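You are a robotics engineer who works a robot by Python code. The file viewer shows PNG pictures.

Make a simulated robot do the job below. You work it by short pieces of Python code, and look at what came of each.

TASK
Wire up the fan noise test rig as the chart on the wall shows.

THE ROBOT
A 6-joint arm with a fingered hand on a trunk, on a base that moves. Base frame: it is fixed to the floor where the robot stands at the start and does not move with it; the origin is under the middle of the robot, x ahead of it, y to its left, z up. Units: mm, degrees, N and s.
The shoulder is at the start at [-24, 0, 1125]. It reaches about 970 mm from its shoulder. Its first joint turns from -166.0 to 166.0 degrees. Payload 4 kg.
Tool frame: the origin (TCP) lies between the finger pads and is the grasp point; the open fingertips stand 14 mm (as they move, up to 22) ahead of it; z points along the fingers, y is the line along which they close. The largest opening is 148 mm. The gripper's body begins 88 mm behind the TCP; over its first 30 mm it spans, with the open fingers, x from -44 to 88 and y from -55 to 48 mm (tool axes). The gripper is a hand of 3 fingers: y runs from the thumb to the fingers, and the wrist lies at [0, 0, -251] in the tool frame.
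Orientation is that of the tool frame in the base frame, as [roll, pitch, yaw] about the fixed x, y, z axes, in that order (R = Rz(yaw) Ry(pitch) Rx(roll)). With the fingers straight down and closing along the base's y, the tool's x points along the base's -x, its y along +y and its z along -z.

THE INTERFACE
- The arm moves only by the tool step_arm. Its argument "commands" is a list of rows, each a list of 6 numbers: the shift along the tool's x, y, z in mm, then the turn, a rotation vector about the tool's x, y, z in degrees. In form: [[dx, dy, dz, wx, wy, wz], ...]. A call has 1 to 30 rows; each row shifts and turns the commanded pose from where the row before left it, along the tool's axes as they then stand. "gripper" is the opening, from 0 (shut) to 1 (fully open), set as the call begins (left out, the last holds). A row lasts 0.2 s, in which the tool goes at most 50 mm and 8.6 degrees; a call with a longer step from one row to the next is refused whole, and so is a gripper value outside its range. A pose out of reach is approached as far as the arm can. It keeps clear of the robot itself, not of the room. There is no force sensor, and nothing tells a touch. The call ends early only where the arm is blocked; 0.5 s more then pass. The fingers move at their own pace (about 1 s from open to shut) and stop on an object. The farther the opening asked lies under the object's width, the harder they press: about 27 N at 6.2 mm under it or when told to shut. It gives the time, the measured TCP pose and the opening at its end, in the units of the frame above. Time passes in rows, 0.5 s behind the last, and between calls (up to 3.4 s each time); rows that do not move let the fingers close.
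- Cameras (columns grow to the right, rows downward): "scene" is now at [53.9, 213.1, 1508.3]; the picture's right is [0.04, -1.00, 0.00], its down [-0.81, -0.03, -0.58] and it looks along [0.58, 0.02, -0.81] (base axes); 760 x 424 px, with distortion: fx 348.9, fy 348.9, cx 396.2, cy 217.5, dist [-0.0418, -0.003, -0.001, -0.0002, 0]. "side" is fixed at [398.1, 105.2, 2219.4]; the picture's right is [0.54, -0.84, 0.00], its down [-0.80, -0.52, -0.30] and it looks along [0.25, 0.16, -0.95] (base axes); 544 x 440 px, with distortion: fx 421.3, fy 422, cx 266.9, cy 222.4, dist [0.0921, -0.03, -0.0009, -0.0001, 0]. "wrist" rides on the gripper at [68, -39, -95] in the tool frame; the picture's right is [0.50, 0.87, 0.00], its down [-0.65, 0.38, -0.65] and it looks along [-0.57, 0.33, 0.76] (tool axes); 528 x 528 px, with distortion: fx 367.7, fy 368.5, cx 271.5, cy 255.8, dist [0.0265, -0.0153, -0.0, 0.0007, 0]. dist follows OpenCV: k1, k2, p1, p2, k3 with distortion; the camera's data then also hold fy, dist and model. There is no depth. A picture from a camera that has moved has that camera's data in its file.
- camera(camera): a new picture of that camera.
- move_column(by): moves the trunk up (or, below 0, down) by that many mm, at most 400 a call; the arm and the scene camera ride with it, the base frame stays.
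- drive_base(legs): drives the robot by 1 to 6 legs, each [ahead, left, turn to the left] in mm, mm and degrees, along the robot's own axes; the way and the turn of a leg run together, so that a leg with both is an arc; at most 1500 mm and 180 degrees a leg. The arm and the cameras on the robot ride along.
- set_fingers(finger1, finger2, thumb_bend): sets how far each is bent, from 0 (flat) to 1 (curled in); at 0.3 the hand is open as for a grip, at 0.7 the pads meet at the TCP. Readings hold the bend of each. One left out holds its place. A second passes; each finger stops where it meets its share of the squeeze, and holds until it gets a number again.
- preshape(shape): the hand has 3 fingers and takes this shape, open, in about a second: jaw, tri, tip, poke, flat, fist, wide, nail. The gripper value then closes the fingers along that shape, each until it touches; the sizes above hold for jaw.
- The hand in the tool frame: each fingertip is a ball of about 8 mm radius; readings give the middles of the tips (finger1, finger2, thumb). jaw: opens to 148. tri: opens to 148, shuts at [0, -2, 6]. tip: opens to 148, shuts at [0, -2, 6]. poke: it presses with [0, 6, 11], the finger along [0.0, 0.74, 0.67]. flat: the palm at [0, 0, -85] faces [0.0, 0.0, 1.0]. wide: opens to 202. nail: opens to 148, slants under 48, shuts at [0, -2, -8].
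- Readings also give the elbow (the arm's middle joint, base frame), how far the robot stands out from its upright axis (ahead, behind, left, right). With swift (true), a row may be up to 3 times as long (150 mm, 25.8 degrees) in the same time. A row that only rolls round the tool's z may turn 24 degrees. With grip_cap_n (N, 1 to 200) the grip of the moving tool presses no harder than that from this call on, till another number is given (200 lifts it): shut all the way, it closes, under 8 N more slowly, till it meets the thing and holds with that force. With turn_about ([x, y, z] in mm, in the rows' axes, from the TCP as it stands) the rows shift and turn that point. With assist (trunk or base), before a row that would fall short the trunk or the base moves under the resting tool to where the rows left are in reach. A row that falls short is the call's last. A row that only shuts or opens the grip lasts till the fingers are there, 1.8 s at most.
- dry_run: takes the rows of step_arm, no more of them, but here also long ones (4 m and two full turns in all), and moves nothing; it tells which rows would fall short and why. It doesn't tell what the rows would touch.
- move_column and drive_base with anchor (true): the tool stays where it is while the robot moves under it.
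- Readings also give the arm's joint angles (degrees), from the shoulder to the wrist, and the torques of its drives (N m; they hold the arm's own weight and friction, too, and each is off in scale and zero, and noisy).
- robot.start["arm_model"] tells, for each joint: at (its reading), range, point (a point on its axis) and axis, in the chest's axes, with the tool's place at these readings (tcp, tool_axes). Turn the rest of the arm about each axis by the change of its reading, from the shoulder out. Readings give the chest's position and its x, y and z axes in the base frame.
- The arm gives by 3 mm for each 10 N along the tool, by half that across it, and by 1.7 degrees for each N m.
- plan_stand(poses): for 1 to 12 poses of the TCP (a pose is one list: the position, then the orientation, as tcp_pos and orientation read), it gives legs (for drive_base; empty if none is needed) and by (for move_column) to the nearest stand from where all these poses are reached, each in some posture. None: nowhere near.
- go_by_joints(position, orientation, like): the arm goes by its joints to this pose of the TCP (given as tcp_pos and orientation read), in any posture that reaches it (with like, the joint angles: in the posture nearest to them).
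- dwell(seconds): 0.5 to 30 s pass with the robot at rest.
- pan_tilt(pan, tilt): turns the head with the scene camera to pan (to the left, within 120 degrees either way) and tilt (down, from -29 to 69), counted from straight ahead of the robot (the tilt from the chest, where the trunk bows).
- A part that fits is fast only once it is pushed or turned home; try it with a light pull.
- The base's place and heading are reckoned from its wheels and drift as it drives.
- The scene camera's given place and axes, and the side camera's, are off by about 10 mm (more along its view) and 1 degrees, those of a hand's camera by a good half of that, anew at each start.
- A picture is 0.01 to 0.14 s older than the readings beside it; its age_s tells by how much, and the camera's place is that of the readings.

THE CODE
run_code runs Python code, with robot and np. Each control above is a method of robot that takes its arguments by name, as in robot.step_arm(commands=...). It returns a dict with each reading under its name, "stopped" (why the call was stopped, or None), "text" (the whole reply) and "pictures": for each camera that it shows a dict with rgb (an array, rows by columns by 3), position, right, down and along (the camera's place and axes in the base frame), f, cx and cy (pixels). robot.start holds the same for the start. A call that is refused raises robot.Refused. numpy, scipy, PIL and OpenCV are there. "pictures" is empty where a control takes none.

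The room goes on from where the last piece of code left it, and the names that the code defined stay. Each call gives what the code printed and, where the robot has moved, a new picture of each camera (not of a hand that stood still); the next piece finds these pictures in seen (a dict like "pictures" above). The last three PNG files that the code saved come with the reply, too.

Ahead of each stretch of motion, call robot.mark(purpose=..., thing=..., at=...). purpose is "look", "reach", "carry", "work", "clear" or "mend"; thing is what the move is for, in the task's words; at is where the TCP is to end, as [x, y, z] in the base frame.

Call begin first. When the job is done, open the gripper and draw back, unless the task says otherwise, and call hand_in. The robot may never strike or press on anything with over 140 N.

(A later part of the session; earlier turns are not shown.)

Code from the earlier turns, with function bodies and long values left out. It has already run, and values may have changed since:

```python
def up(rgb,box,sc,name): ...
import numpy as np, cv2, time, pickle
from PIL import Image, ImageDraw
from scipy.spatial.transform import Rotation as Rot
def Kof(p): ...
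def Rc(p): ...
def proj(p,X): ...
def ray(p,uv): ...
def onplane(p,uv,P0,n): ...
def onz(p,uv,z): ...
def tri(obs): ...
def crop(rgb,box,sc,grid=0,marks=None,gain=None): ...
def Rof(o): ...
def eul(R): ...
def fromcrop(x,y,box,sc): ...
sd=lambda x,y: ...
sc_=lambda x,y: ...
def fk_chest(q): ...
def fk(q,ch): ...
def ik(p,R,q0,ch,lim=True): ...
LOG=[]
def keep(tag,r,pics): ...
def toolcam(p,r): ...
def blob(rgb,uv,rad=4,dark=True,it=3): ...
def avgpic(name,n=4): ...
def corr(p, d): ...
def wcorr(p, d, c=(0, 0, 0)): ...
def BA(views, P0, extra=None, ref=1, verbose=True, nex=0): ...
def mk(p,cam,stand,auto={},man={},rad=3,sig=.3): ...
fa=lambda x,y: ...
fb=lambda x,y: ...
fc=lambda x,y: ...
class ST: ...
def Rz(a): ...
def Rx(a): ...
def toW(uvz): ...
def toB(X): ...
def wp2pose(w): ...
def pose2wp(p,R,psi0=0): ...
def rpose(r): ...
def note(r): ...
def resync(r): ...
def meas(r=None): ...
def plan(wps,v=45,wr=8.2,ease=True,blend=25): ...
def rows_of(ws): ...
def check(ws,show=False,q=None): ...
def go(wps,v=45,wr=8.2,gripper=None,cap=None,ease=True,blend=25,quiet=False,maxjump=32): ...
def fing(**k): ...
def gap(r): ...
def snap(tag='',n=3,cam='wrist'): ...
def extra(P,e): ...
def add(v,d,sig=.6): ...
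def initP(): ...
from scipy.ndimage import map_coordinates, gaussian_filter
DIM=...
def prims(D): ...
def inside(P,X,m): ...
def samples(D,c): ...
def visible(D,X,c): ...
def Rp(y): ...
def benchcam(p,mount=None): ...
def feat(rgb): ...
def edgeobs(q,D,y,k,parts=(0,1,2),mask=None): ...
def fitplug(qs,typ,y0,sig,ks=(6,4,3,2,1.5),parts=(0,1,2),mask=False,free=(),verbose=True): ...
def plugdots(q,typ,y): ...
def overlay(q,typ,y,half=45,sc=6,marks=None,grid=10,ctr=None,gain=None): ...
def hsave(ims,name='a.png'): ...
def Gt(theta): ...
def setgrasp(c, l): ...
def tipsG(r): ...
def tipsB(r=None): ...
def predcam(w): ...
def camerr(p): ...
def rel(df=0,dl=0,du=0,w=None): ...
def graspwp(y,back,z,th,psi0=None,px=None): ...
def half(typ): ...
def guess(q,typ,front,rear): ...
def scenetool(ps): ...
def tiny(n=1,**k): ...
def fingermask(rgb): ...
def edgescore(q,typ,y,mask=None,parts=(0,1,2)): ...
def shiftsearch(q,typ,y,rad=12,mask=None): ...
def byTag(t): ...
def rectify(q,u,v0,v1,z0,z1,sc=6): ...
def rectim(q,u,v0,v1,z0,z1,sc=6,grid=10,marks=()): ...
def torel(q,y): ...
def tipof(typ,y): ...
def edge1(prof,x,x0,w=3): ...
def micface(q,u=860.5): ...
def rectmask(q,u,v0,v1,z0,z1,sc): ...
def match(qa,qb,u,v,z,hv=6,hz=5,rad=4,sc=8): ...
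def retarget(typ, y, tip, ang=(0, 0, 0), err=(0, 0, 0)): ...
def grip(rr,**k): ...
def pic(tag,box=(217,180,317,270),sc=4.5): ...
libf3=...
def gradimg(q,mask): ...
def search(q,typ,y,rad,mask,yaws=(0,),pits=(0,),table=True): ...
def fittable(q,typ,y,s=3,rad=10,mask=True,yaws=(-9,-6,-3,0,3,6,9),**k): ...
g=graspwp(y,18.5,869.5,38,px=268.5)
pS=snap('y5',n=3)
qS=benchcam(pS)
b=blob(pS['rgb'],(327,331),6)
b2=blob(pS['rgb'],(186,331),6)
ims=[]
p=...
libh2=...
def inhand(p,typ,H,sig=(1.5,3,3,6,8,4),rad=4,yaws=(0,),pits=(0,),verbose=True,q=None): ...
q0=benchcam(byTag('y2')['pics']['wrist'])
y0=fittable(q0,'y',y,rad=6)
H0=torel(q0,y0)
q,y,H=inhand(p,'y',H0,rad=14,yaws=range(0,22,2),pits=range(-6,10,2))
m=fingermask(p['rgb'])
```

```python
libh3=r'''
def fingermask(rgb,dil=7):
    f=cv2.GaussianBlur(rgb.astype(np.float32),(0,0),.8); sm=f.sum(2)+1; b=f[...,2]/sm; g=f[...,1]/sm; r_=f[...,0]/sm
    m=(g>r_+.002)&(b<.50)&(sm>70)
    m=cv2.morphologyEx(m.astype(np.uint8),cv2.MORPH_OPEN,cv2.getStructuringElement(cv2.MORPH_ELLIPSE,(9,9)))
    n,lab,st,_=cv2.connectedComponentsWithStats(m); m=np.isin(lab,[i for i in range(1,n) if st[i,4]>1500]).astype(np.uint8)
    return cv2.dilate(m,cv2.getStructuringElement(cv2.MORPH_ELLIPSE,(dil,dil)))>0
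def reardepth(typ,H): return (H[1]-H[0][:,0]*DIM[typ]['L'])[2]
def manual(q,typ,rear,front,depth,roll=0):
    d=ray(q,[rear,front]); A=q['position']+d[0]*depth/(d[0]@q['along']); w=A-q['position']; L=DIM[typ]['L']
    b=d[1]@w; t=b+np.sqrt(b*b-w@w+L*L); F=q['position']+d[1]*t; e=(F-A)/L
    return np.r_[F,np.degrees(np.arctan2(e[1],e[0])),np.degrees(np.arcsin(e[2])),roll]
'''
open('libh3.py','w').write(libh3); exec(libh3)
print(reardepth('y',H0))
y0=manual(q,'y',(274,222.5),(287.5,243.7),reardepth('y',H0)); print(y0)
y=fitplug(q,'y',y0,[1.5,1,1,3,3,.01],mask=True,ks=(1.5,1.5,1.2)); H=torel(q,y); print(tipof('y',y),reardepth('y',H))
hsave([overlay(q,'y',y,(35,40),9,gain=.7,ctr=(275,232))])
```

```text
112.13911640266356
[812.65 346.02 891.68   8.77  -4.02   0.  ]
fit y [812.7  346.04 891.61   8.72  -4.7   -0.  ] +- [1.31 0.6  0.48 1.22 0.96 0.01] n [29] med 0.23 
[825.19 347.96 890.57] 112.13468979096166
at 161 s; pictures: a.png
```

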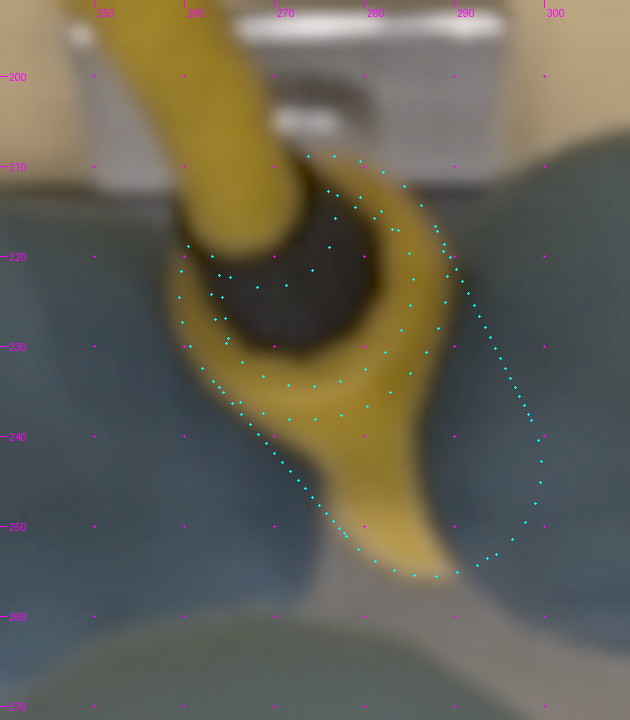

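```python
y=fitplug(q,'y',y0,[1.5,1,1,3,3,.01],mask=True,ks=(1.5,1.5,1.2),parts=(0,)); H=torel(q,y)
w=retarget('y',y,[853,338.5,897],(0,0,0),err=camerr(p)); print(w)
robot.mark(purpose="carry",thing="yellow plug to MICROPHONE OUT",at=toW(w[:3]).tolist())
go([w],v=12); p=snap('z1',n=3); print(camerr(p),tipsG(ST.r).ravel())
def refit(p,typ,H,sig=(.7,1,1,2,2,2),parts=(0,),ks=(2,1.5,1.2)):
    q=benchcam(p); Rq=Rc(q); e=Rot.from_matrix(Rq@H[0]).as_euler('ZYX',degrees=True); y0=np.r_[q['position']+Rq@H[1],e[0],-e[1],e[2]]; sig=np.array(sig,float)
    if DIM[typ]['kind']=='r': y0[5]=0; sig[5]=.01
    y=fitplug(q,typ,y0,sig,mask=True,ks=ks,parts=parts); return q,y,torel(q,y)
q,y,H=refit(p,'y',H); print(tipof('y',y))
qa=qS; ref=onplane(qS,[b],[861.5,0,0],[1,0,0])[0]
for vv,hv in((364,6),(310.5,3.5)): print(vv,match(qa,q,861.5,vv,936.5,hv,5))
hsave([overlay(q,'y',y,(35,40),7,gain=.7,ctr=(275,232),marks=proj(q,[[861.5,338.5,897.2]])),rectim(q,861.5,295,382,850,955,5.3),rectim(qS,861.5,295,382,850,955,5.3)])
```

```text
fit y [812.66 346.21 891.66   9.34  -4.49   0.  ] +- [1.38 0.68 0.54 1.46 1.16 0.01] n [16] med 0.16 
[821.03 333.85 906.1  -11.31  37.47   0.52]
t 162.4 4 rows; at [821.03 333.85 906.1  -11.31  37.47   0.52] err [1.26 0.35 2.59 0.05 0.07 0.41] q [-36.4, 35.1, 0.0, 63.3, -43.5, 50.1, 6.9]
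[ 2.   -0.98  2.71] [ -8.16  14.06  -2.7  -20.72  -0.28 -45.6   -2.76  -4.99  -2.4 ]
fit y [839.52 337.43 900.42   0.36   0.47   0.  ] +- [0.69 0.68 0.43 1.41 1.04 0.01] n [10] med 0.07 
[852.2  337.51 900.53]
364 (array([363.25, 937.  ]), np.float32(0.96412057))
310.5 (array([308.  , 935.25]), np.float32(0.30917528))
at 163 s; pictures: scene, wrist, side, a.png
```

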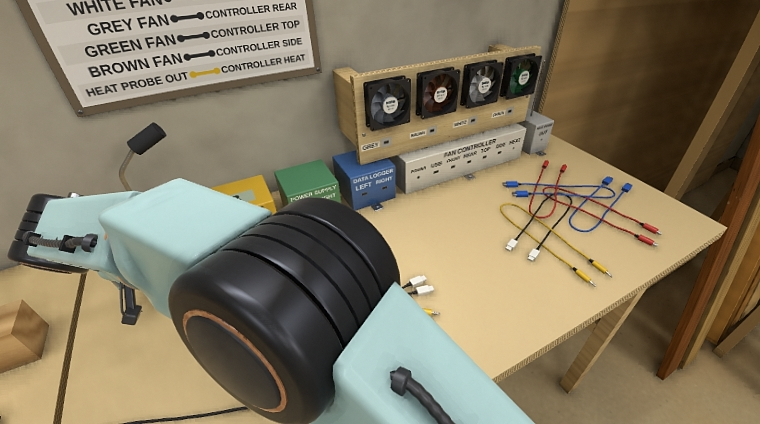

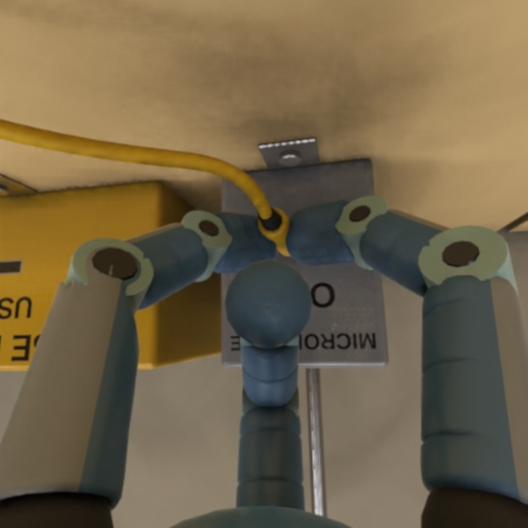

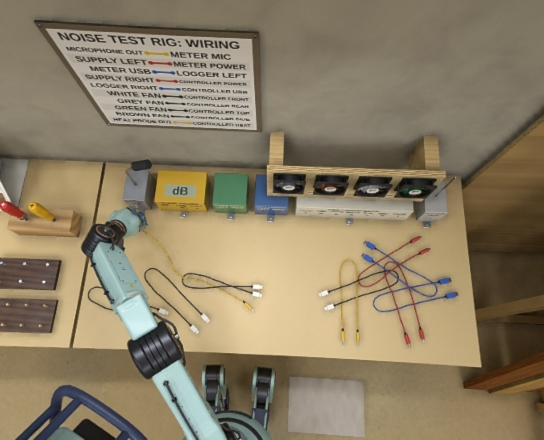

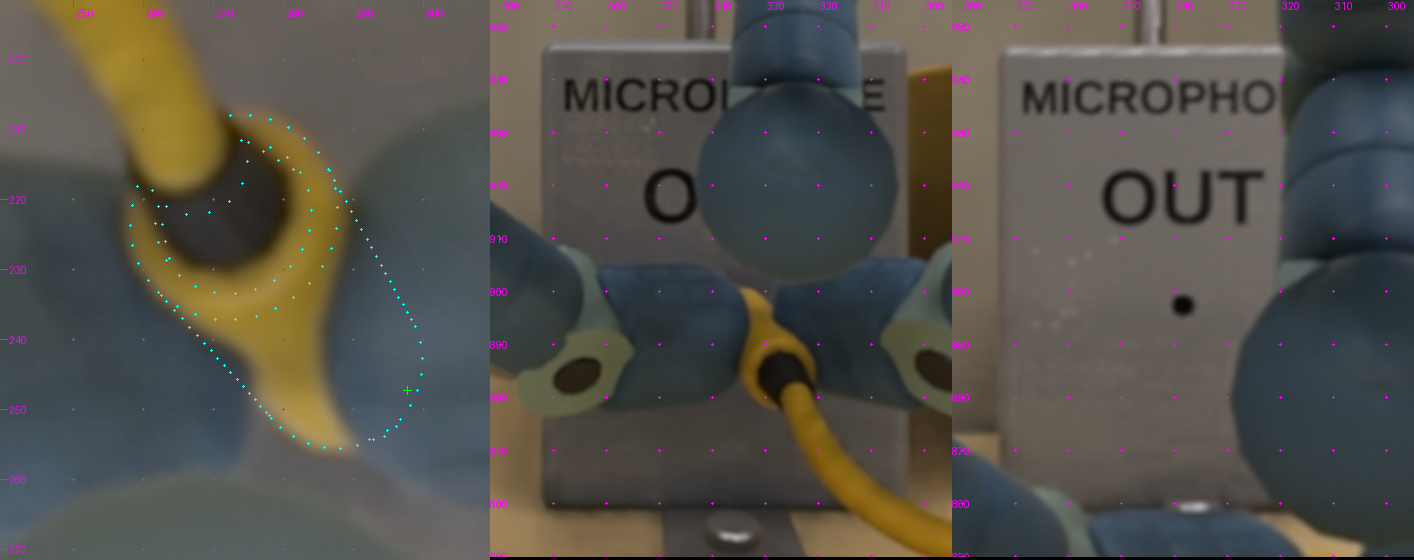

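```python
def micsock(q,u=861.5):
    a,ca=match(qS,q,u,363,936.5,7,5); b_,cb=match(qS,q,u,349,917.7,5,6.5); print('text',a-[363,936.5],ca,b_-[349,917.7],cb)
    return np.r_[u,ref[1:]+(b_-[349,917.7])*.6+(a-[363,936.5])*.4]
d=micsock(q)-tipof('y',y); print(d)
w=ST.w+[5,d[1],d[2],0,0,0]; go([w],v=4); p=snap('z2',n=3); print(camerr(p))
q,y,H=refit(p,'y',H); print(tipof('y',y),micsock(q)-tipof('y',y))
hsave([overlay(q,'y',y,(35,40),7,gain=.7,ctr=(275,232),marks=proj(q,[micsock(q),tipof('y',y)]))])
```

```text
text [-0.75  0.5 ] 0.96251327 [-0.75  0.38] 0.9867265
[ 9.3   0.22 -2.67]
t 163.9 3 rows; at [826.03 334.07 903.42 -11.31  37.47   0.52] err [ 0.17  0.27  2.08 -0.05 -0.03  0.27] q [-36.2, 36.0, 0.0, 62.0, -43.2, 50.2, 6.3]
[ 1.08 -0.02  1.68]
fit y [843.62 338.69 897.15  -0.01   1.63   0.  ] +- [0.69 0.65 0.38 1.39 1.11 0.01] n [12] med 0.22 
text [ 0.   -0.25] 0.9549654 [ 0.   -0.38] 0.9199516
[856.29 338.69 897.51] [ 5.21 -0.22 -0.4 ]
text [ 0.   -0.25] 0.9549654 [ 0.   -0.38] 0.9199516
at 164 s; pictures: scene, wrist, side, a.png
```

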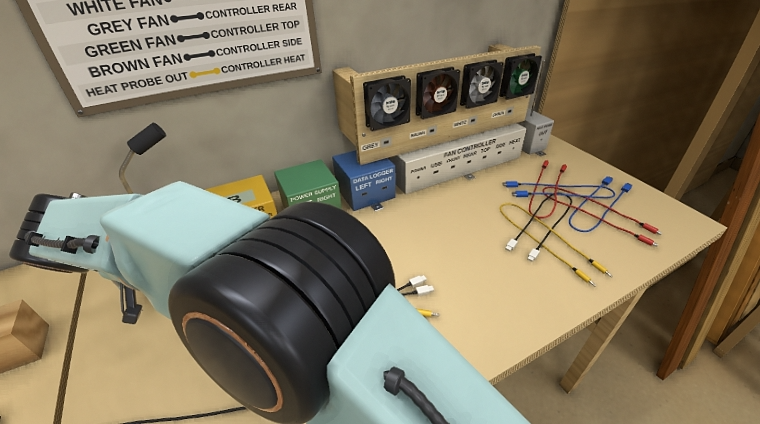

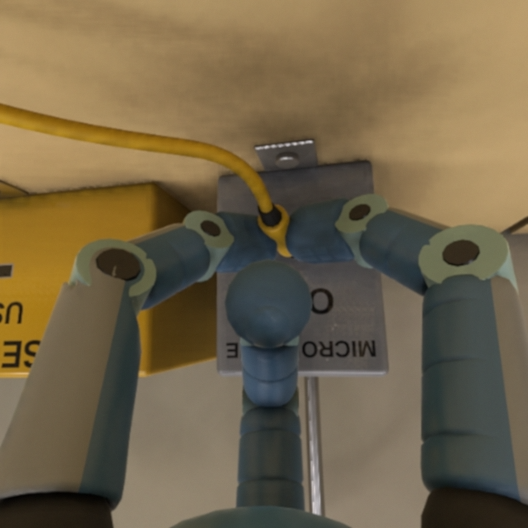

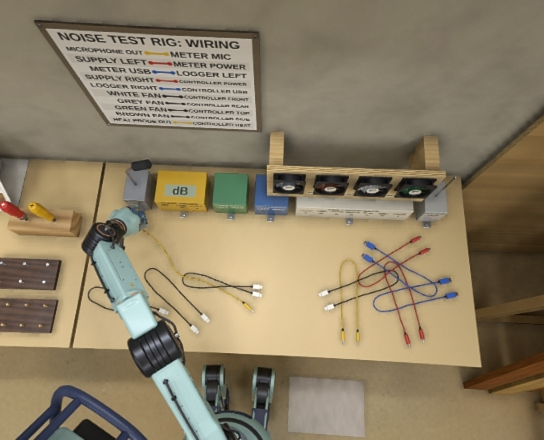

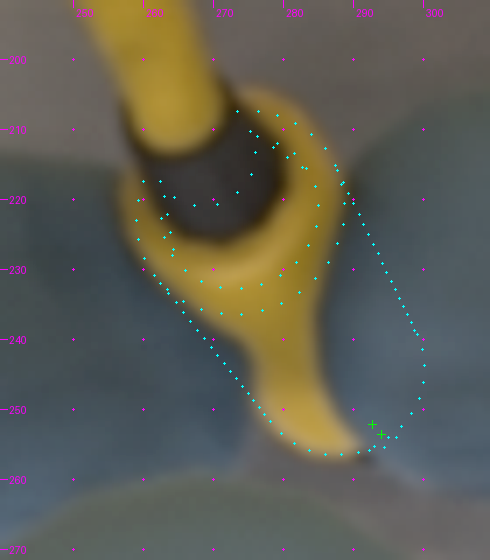

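```python
robot.mark(purpose="work",thing="yellow plug into MICROPHONE OUT",at=toW(ST.w[:3]+[3,0.7,0]).tolist())
pA=p; go([ST.w+[3,0.7,0,0,0,0]],v=2); p=snap('z3',n=3); print(camerr(p),tipsG(ST.r).ravel(),ST.r['joint torques'])
q=benchcam(p); sk=micsock(q); print(proj(q,sk))
hsave([crop(pp['rgb'],(245,192,310,268),7,grid=10,gain=.7) for pp in (byTag('z1')['pics']['wrist'],pA,p)])
```

```text
t 165.7 4 rows; at [829.03 334.77 903.42 -11.31  37.47   0.52] err [-0.22  0.23  2.68 -0.05 -0.03  0.27] q [-36.0, 36.4, 0.0, 61.2, -42.8, 50.5, 5.8]
[ 1.91 -1.14  1.58] [ -8.55  13.6   -3.9  -20.72  -0.28 -45.6   -2.62  -4.14   0.  ] [-1.35, -23.23, 0.83, -9.58, -0.75, -1.33, -0.1]
text [-0.62 -1.  ] 0.9528108 [-0.5  -0.88] 0.89263105
[[292.27 251.75]]
at 166 s; pictures: scene, wrist, side, a.png
```

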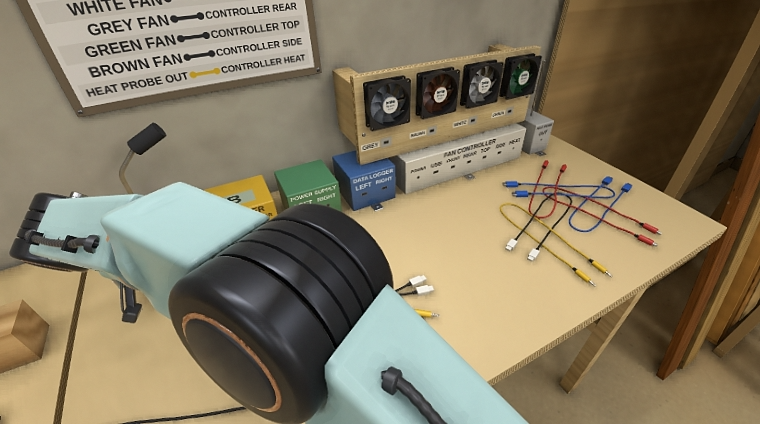

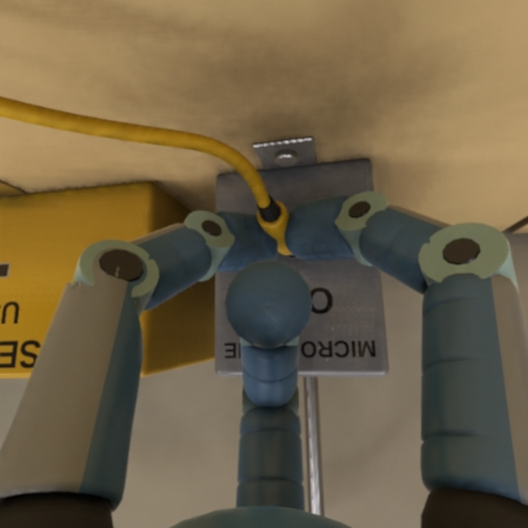

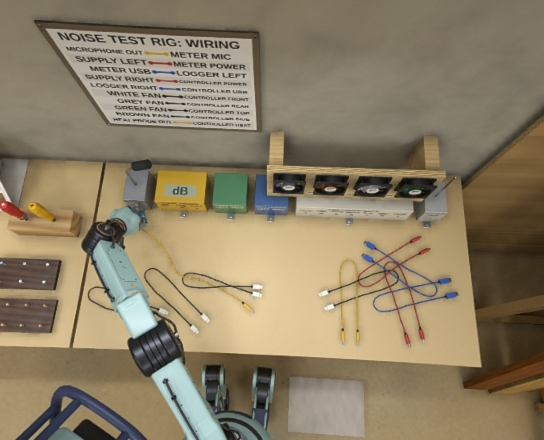

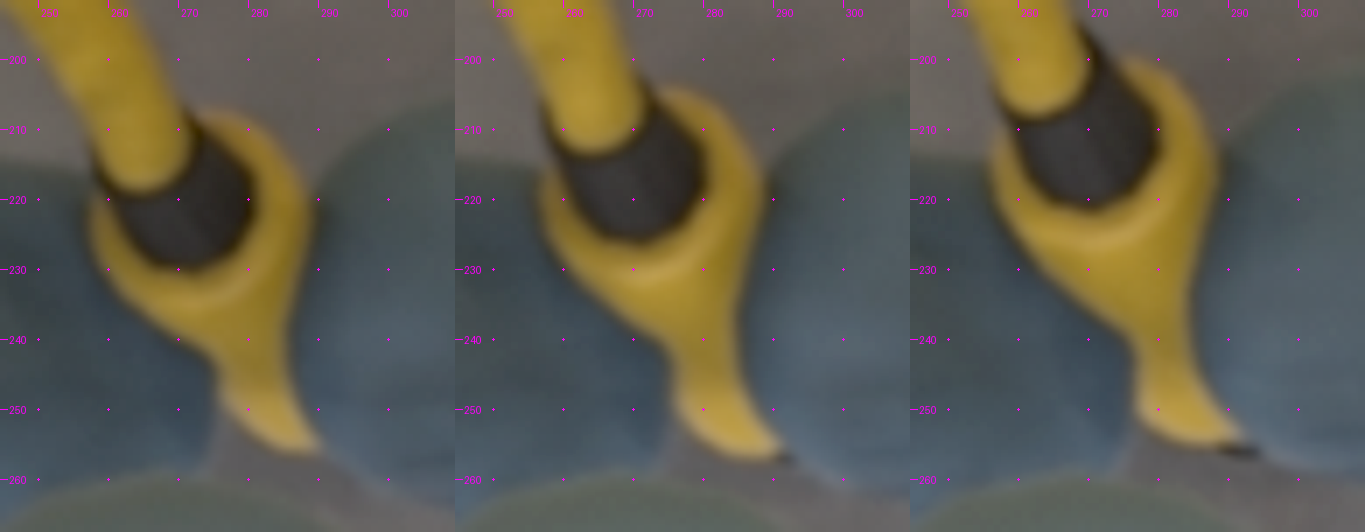

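```python
import inspect
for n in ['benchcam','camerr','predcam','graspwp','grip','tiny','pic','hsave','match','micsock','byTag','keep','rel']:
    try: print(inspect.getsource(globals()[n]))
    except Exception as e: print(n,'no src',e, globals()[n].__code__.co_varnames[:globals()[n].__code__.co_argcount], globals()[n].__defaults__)
print([ (l.get('tag')) for l in LOG])
pw=avgpic('wrist',4); ps=avgpic('scene',4); pd=avgpic('side',4)
Image.fromarray(pw['rgb']).resize((1056,1056),Image.BICUBIC).save('w.png')
Image.fromarray(ps['rgb']).resize((1520,848),Image.BICUBIC).save('s.png')
Image.fromarray(pd['rgb']).resize((1088,880),Image.BICUBIC).save('d.png')
print(ST.r['text'])
```

```text
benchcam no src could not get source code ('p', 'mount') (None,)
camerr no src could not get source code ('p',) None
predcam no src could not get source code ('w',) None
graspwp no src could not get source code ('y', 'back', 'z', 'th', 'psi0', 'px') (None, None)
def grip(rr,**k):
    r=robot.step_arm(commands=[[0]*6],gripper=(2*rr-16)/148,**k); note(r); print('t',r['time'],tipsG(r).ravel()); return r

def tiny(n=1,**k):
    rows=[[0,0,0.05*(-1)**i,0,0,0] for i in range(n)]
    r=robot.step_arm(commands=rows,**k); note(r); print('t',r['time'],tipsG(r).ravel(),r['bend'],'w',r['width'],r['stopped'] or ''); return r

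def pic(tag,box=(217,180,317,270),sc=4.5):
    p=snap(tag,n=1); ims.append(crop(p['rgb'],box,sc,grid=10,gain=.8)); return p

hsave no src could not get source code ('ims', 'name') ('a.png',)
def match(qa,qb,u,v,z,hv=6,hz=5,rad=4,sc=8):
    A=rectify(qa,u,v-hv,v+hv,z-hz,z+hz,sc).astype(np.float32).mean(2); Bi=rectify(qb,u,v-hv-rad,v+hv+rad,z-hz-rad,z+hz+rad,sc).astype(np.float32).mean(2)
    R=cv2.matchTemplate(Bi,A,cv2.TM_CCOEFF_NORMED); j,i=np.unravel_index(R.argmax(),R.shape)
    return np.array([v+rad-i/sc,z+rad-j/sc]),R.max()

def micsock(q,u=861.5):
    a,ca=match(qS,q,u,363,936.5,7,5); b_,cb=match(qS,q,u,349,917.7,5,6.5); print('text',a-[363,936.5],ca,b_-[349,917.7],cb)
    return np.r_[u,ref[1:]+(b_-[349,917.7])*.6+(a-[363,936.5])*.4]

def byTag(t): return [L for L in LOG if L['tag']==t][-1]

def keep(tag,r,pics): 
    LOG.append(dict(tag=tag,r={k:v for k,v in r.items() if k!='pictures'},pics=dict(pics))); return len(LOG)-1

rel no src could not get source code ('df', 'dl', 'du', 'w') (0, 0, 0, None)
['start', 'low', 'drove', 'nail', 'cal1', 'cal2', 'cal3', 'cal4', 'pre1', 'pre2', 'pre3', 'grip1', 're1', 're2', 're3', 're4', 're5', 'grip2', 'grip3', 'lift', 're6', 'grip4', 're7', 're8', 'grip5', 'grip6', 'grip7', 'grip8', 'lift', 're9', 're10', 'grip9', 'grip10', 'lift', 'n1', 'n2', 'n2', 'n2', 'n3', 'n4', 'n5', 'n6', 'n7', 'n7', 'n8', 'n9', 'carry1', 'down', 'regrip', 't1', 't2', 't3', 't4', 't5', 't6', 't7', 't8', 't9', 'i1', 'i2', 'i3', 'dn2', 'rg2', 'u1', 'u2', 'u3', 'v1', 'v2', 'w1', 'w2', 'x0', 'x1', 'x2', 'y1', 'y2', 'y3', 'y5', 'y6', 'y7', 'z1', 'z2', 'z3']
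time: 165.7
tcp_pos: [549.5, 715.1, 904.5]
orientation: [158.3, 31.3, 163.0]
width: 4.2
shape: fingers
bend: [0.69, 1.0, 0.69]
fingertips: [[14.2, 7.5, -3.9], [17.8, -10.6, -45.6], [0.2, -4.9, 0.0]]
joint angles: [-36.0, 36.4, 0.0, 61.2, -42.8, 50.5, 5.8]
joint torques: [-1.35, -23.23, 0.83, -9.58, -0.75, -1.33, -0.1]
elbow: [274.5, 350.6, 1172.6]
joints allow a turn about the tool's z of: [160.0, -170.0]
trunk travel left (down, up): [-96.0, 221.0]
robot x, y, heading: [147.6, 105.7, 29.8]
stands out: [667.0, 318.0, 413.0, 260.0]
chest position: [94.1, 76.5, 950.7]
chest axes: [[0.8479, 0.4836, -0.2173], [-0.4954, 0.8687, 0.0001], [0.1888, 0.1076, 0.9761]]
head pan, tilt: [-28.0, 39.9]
at 166 s; pictures: w.png, s.png, d.png
```

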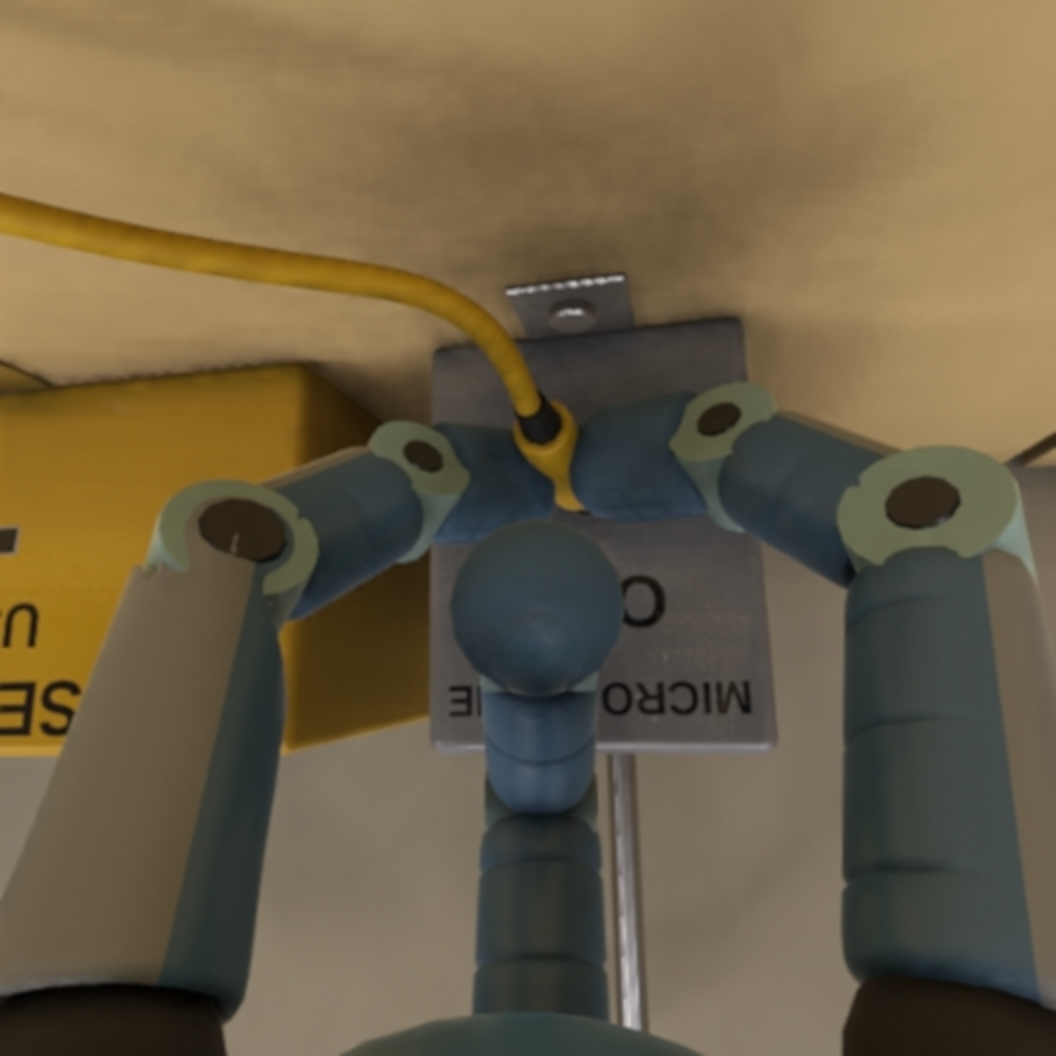

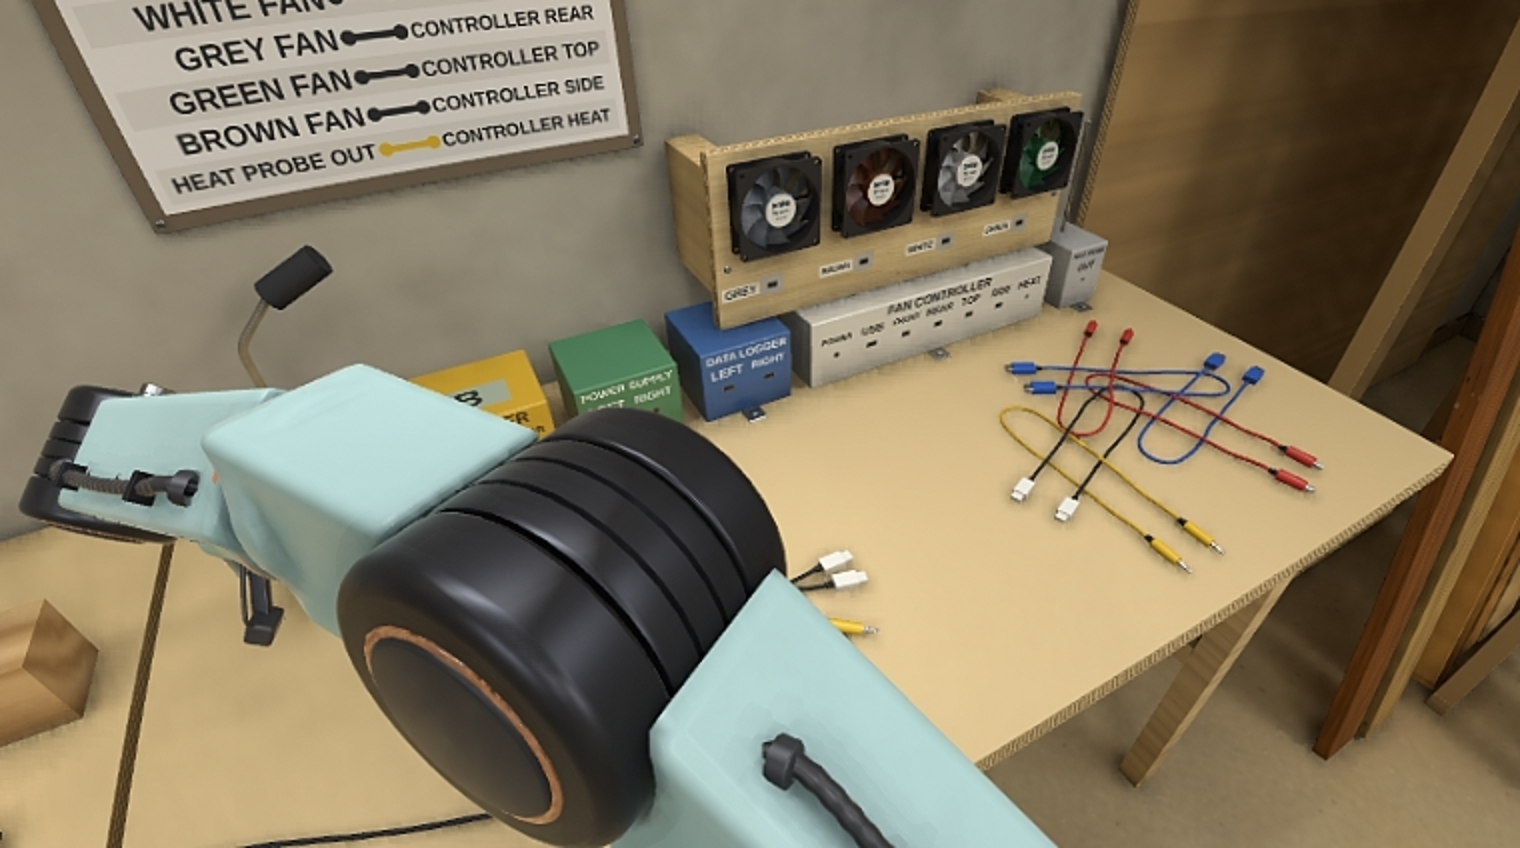

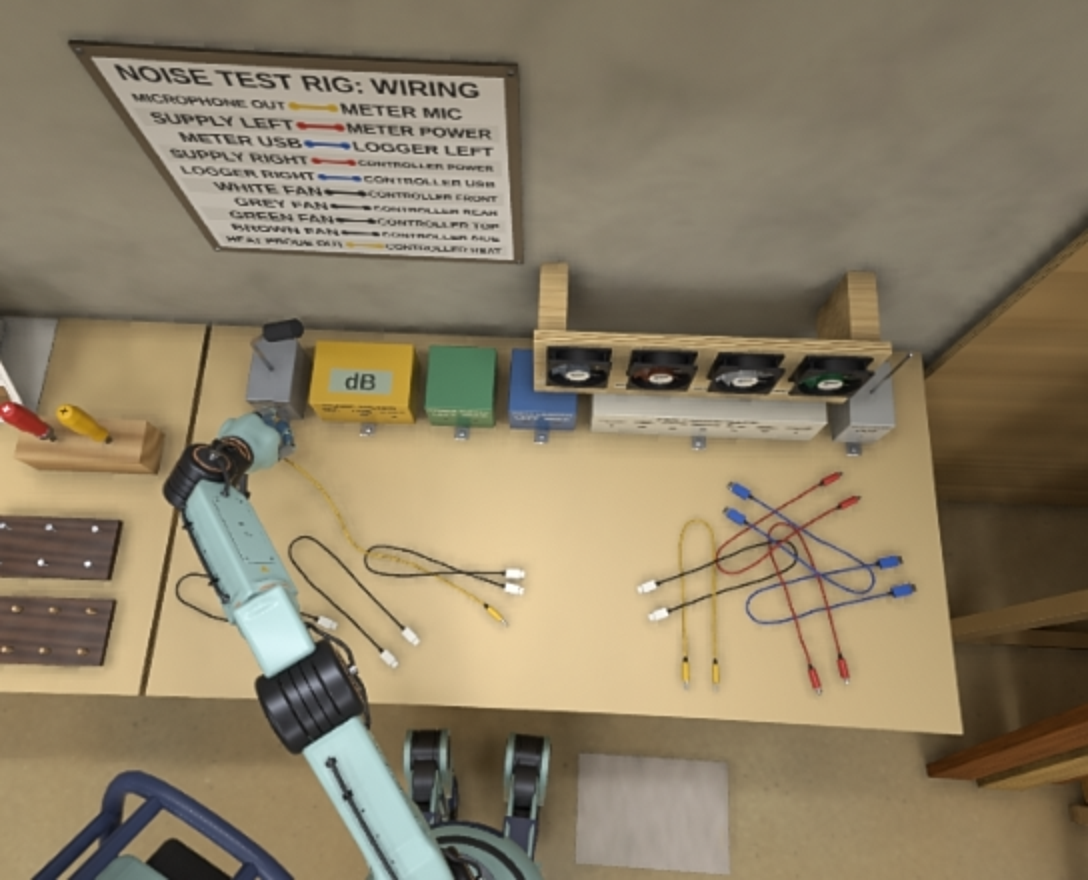

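```python
ims=[]
for t in ['y6','y7','z1','z2','z3']:
    L=byTag(t); print(t,L['w'],L['r']['joint torques'],tipsG(L['r']).ravel(), camerr(L['pics']['wrist']) if t=='z3' else '')
    ims.append(crop(L['pics']['wrist']['rgb'],(245,185,315,275),5,grid=10,gain=.7))
hsave(ims)
crop(pw['rgb'],(245,185,315,275),11,grid=10,gain=.6).save('b.png')
print(ref, DIM)
```

```text
y6 [747.88 335.8  881.5  -16.81  38.     0.  ] [-2.28, -21.01, 0.85, -7.54, -0.28, -0.15, -0.08] [ -6.93  14.39  -3.8  -20.54  -0.38 -46.    -2.76  -4.99  -2.4 ] 
y7 [795. 339. 902.  -2.  33.   0.] [-2.22, -22.54, 0.78, -7.51, -0.25, -0.59, 0.0] [ -7.4   13.97  -3.3  -20.54  -0.38 -46.    -2.76  -4.99  -2.4 ] 
z1 [821.03 333.85 906.1  -11.31  37.47   0.52] [-2.1, -22.55, 0.81, -8.01, -0.35, -0.48, -0.07] [ -8.16  14.06  -2.7  -20.72  -0.28 -45.6   -2.76  -4.99  -2.4 ] 
z2 [826.03 334.07 903.42 -11.31  37.47   0.52] [-2.14, -23.52, 1.08, -8.22, -0.6, -0.98, -0.01] [ -8.16  14.06  -2.7  -20.72  -0.28 -45.6   -3.1   -5.37  -1.2 ] 
z3 [829.03 334.77 903.42 -11.31  37.47   0.52] [-1.35, -23.23, 0.83, -9.58, -0.75, -1.33, -0.1] [ -8.55  13.6   -3.9  -20.72  -0.28 -45.6   -2.62  -4.14   0.  ] [ 1.91 -1.14  1.58]
[861.5  338.48 897.43] {'y': {'kind': 'r', 'L': np.float64(28.2929761203316), 'R': np.float64(4.618181928481065), 'Lp': np.float64(12.674424317552427), 'r': 1.6, 'Lb': np.float64(7.3957079752916055), 'rb': np.float64(3.4754397029945068), 'rb2': 2.1}, 'r': {'kind': 'r', 'L': 26, 'R': 5.5, 'Lp': 9.5, 'r': 2.75, 'Lb': 7.7, 'rb': 3.3, 'rb2': 2.7}, 'w': {'kind': 'f', 'L': 21.6, 'W': 13.7, 'H': 8, 'Lp': 8, 'Wp': 10, 'Hp': 5, 'Lb': 7.7, 'rb': 3.3, 'rb2': 2.7}, 'b': {'kind': 'f', 'L': 26, 'W': 16, 'H': 8, 'Lp': 10, 'Wp': 12, 'Hp': 4.5, 'Lb': 7.7, 'rb': 3.3, 'rb2': 2.7}}
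at 166 s; pictures: a.png, b.png
```

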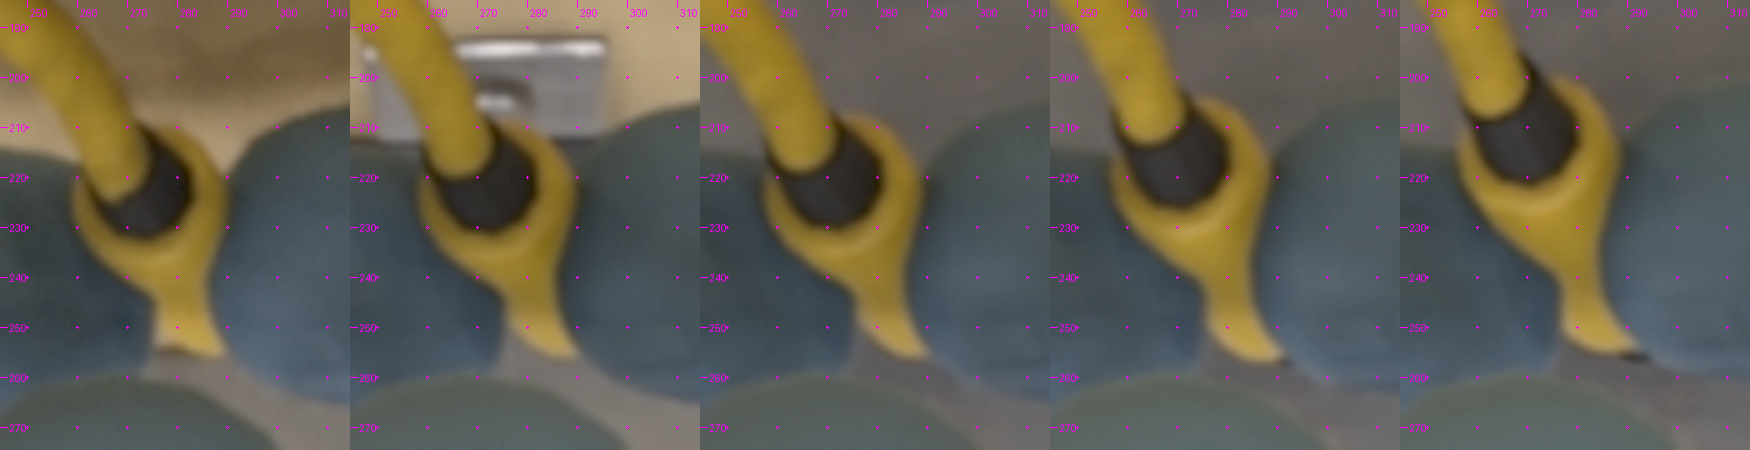

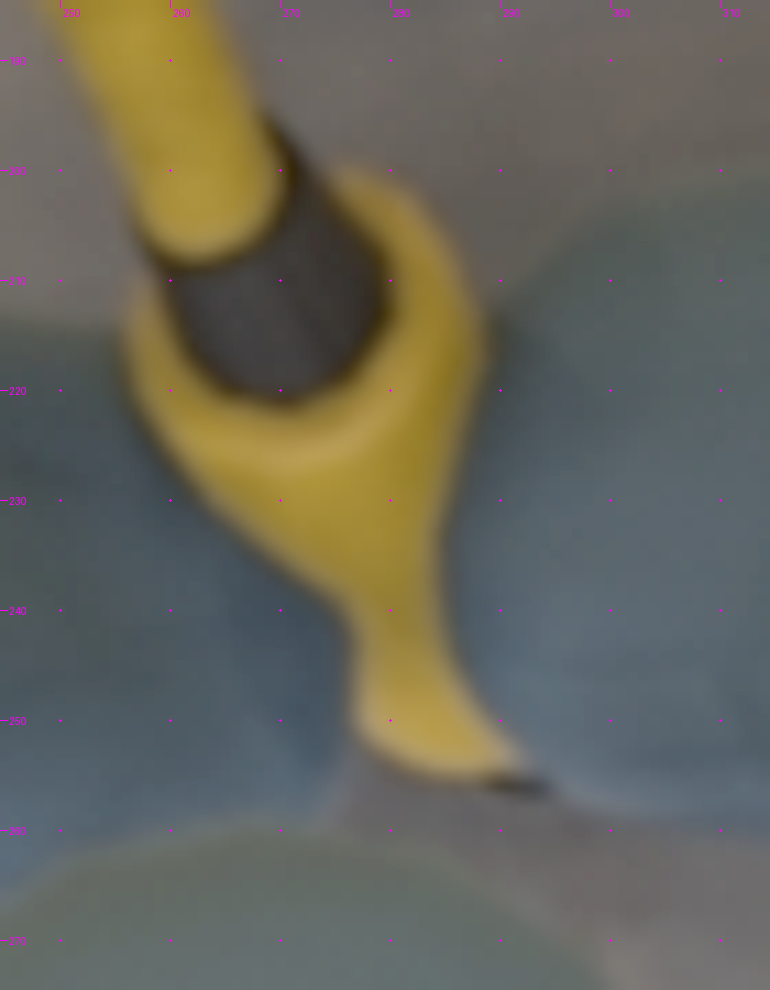

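```python
print(qS['position'])
ims=[rectim(qS,861.5,320,357,880,915,14,grid=5)]
for t in ['i1','i2','i3']:
    q=benchcam(byTag(t)['pics']['wrist']); print(t,q['position'],byTag(t)['w'])
    ims.append(rectim(q,861.5,320,357,880,915,14,grid=5))
hsave(ims)
Image.fromarray(qS['rgb']).resize((1056,1056),Image.BICUBIC).save('b.png')
```

```text
[635.36 372.39 894.54]
i1 [682.82 341.22 920.61] [800. 340. 902.   0.  40.   0.]
i2 [708.45 344.24 953.13] [820.25 341.22 906.34  -0.7   26.12  -0.08]
i3 [723.63 343.69 951.26] [838.25 340.82 904.74  -0.7   26.12  -0.08]
at 166 s; pictures: b.png
```

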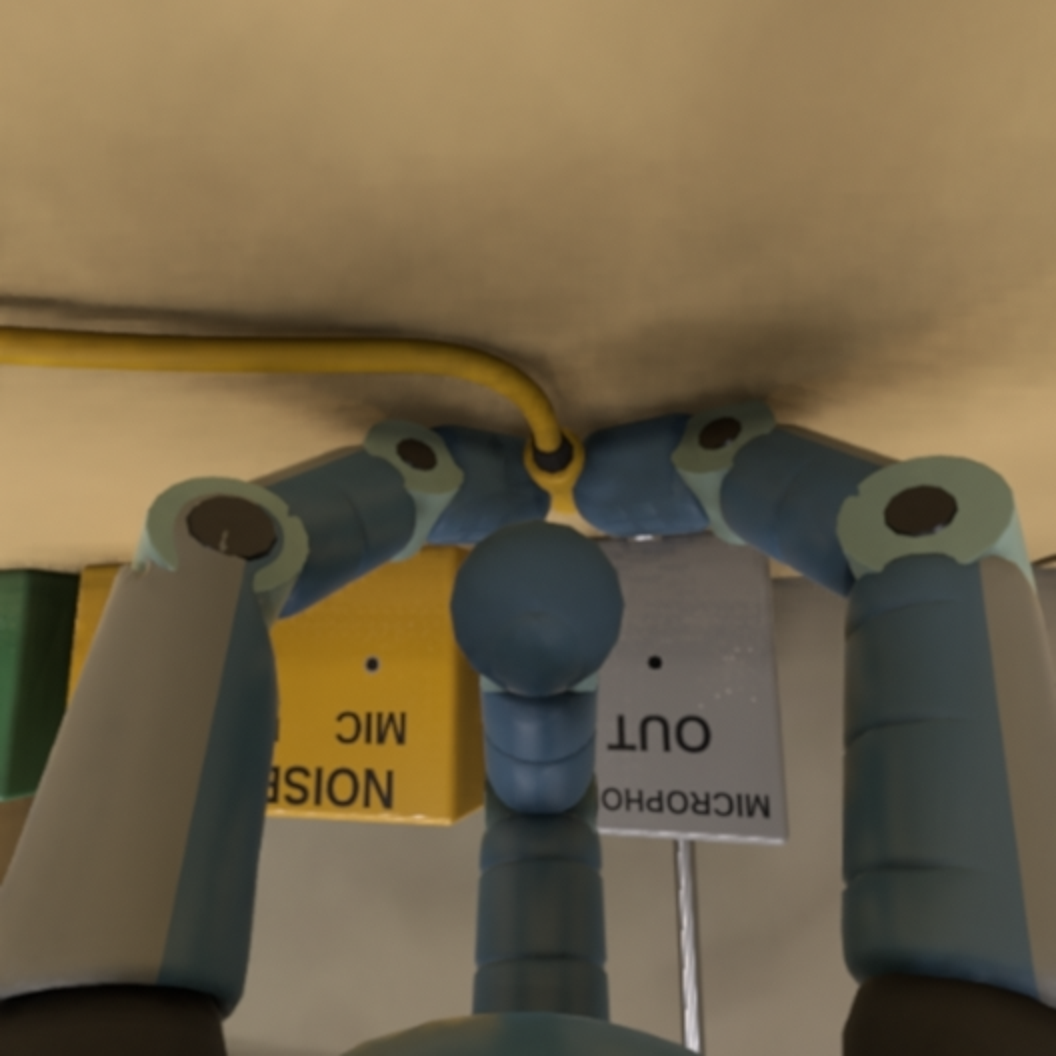

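```python
ims=[rectim(qS,861.5,328,349,887,908,22,grid=5),rectim(qS,861.5,233,254,887,908,22,grid=5)]
q=benchcam(pw); print(q['position']); s=micsock(q); print(s,proj(q,s))
ims.append(rectim(q,861.5,328,349,887,908,22,grid=5,marks=[s[1:]]))
hsave(ims)
```

```text
[712.95 358.17 928.37]
text [-0.62 -1.  ] 0.95288324 [-0.5  -0.88] 0.8929821
[861.5  337.93 896.5 ] [[292.27 251.75]]
at 166 s; pictures: a.png
```

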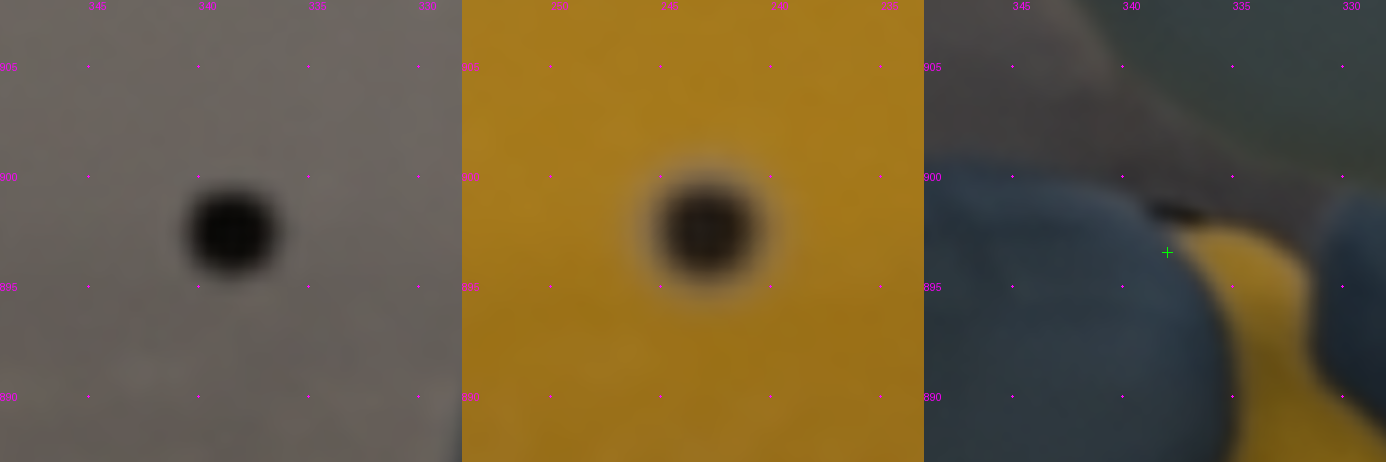

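```python
robot.mark(purpose='work',thing='yellow plug into MICROPHONE OUT',at=wp2pose(ST.w+[14,0,2,0,0,0])[0].tolist())
ims=[crop(pw['rgb'],(245,185,315,275),6,grid=10,gain=.7)]
r=go([ST.w+[2.5,0,1.8,0,0,0]],v=1.5)
p=snap('z4',n=4); ims.append(crop(p['rgb'],(245,185,315,275),6,grid=10,gain=.7)); hsave(ims)
q=benchcam(p); s=micsock(q); print(q['position'],s,proj(q,s),r['joint torques'],tipsG(r).ravel())
```

```text
t 166.6 4 rows; at [831.53 334.77 905.22 -11.31  37.47   0.52] err [-1.6   0.15  1.19 -0.06 -0.11  0.33] q [-36.1, 36.7, 0.0, 60.3, -42.5, 51.0, 5.3]
text [-0.12 -0.5 ] 0.94366485 [-0.12 -0.62] 0.8549645
[713.61 359.67 930.36] [861.5  338.35 896.85] [[290.45 247.44]] [-1.97, -23.16, 0.67, -9.48, -0.73, -1.29, -0.07] [ -8.55  13.6   -3.9  -20.72  -0.28 -45.6   -2.62  -4.14   0.  ]
at 167 s; pictures: scene, wrist, side, a.png
```

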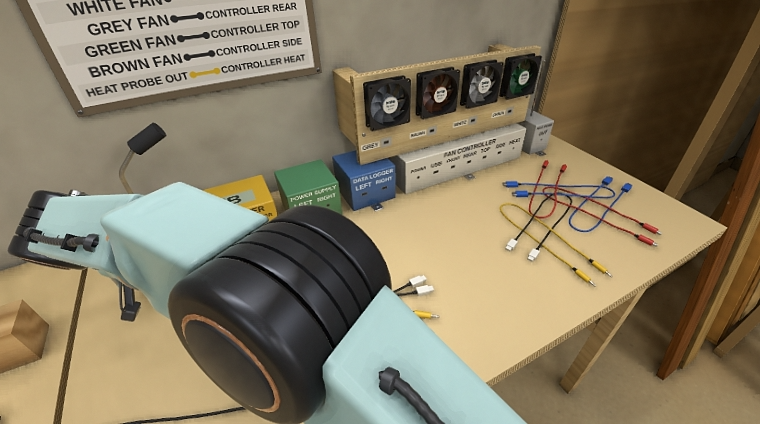

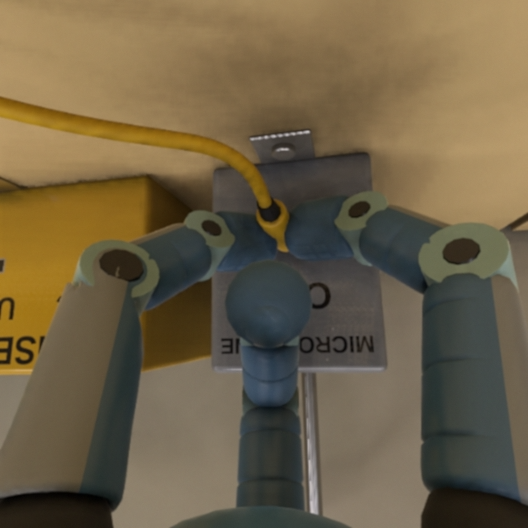

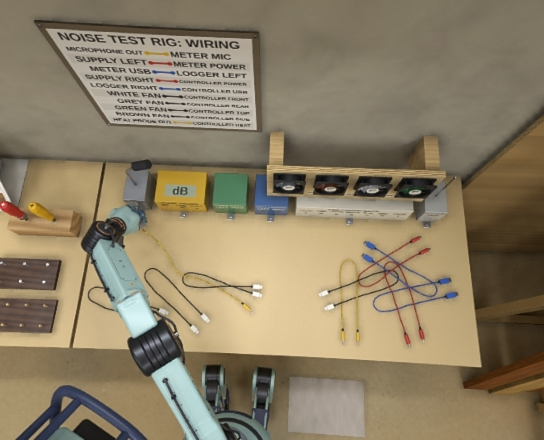

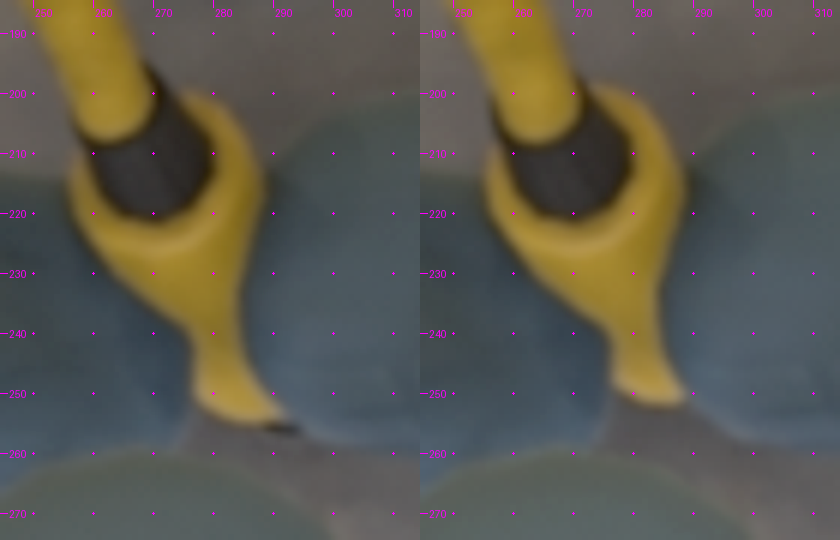

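```python
r=go([ST.w+[3,-.3,0,0,0,0]],v=1.5)
p=snap('z5',n=4); ims.append(crop(p['rgb'],(245,185,315,275),6,grid=10,gain=.7)); hsave(ims)
q=benchcam(p); s=micsock(q); print(q['position'],s,proj(q,s),r['joint torques'],tipsG(r).ravel())
```

```text
t 168.7 4 rows; at [834.53 334.47 905.22 -11.31  37.47   0.52] err [-1.57  0.27  3.29 -0.06 -0.11  0.33] q [-35.8, 37.1, 0.0, 59.4, -42.1, 51.2, 4.7]
text [ 0.62 -0.25] 0.94278246 [ 0.62 -0.5 ] 0.84725654
[716.02 359.6  931.36] [861.5  339.1  897.03] [[290.39 244.24]] [-1.42, -23.44, 0.9, -9.23, -0.79, -1.21, -0.02] [ -8.55  13.6   -3.9  -20.72  -0.28 -45.6   -2.62  -4.14   0.  ]
at 169 s; pictures: scene, wrist, side, a.png
```

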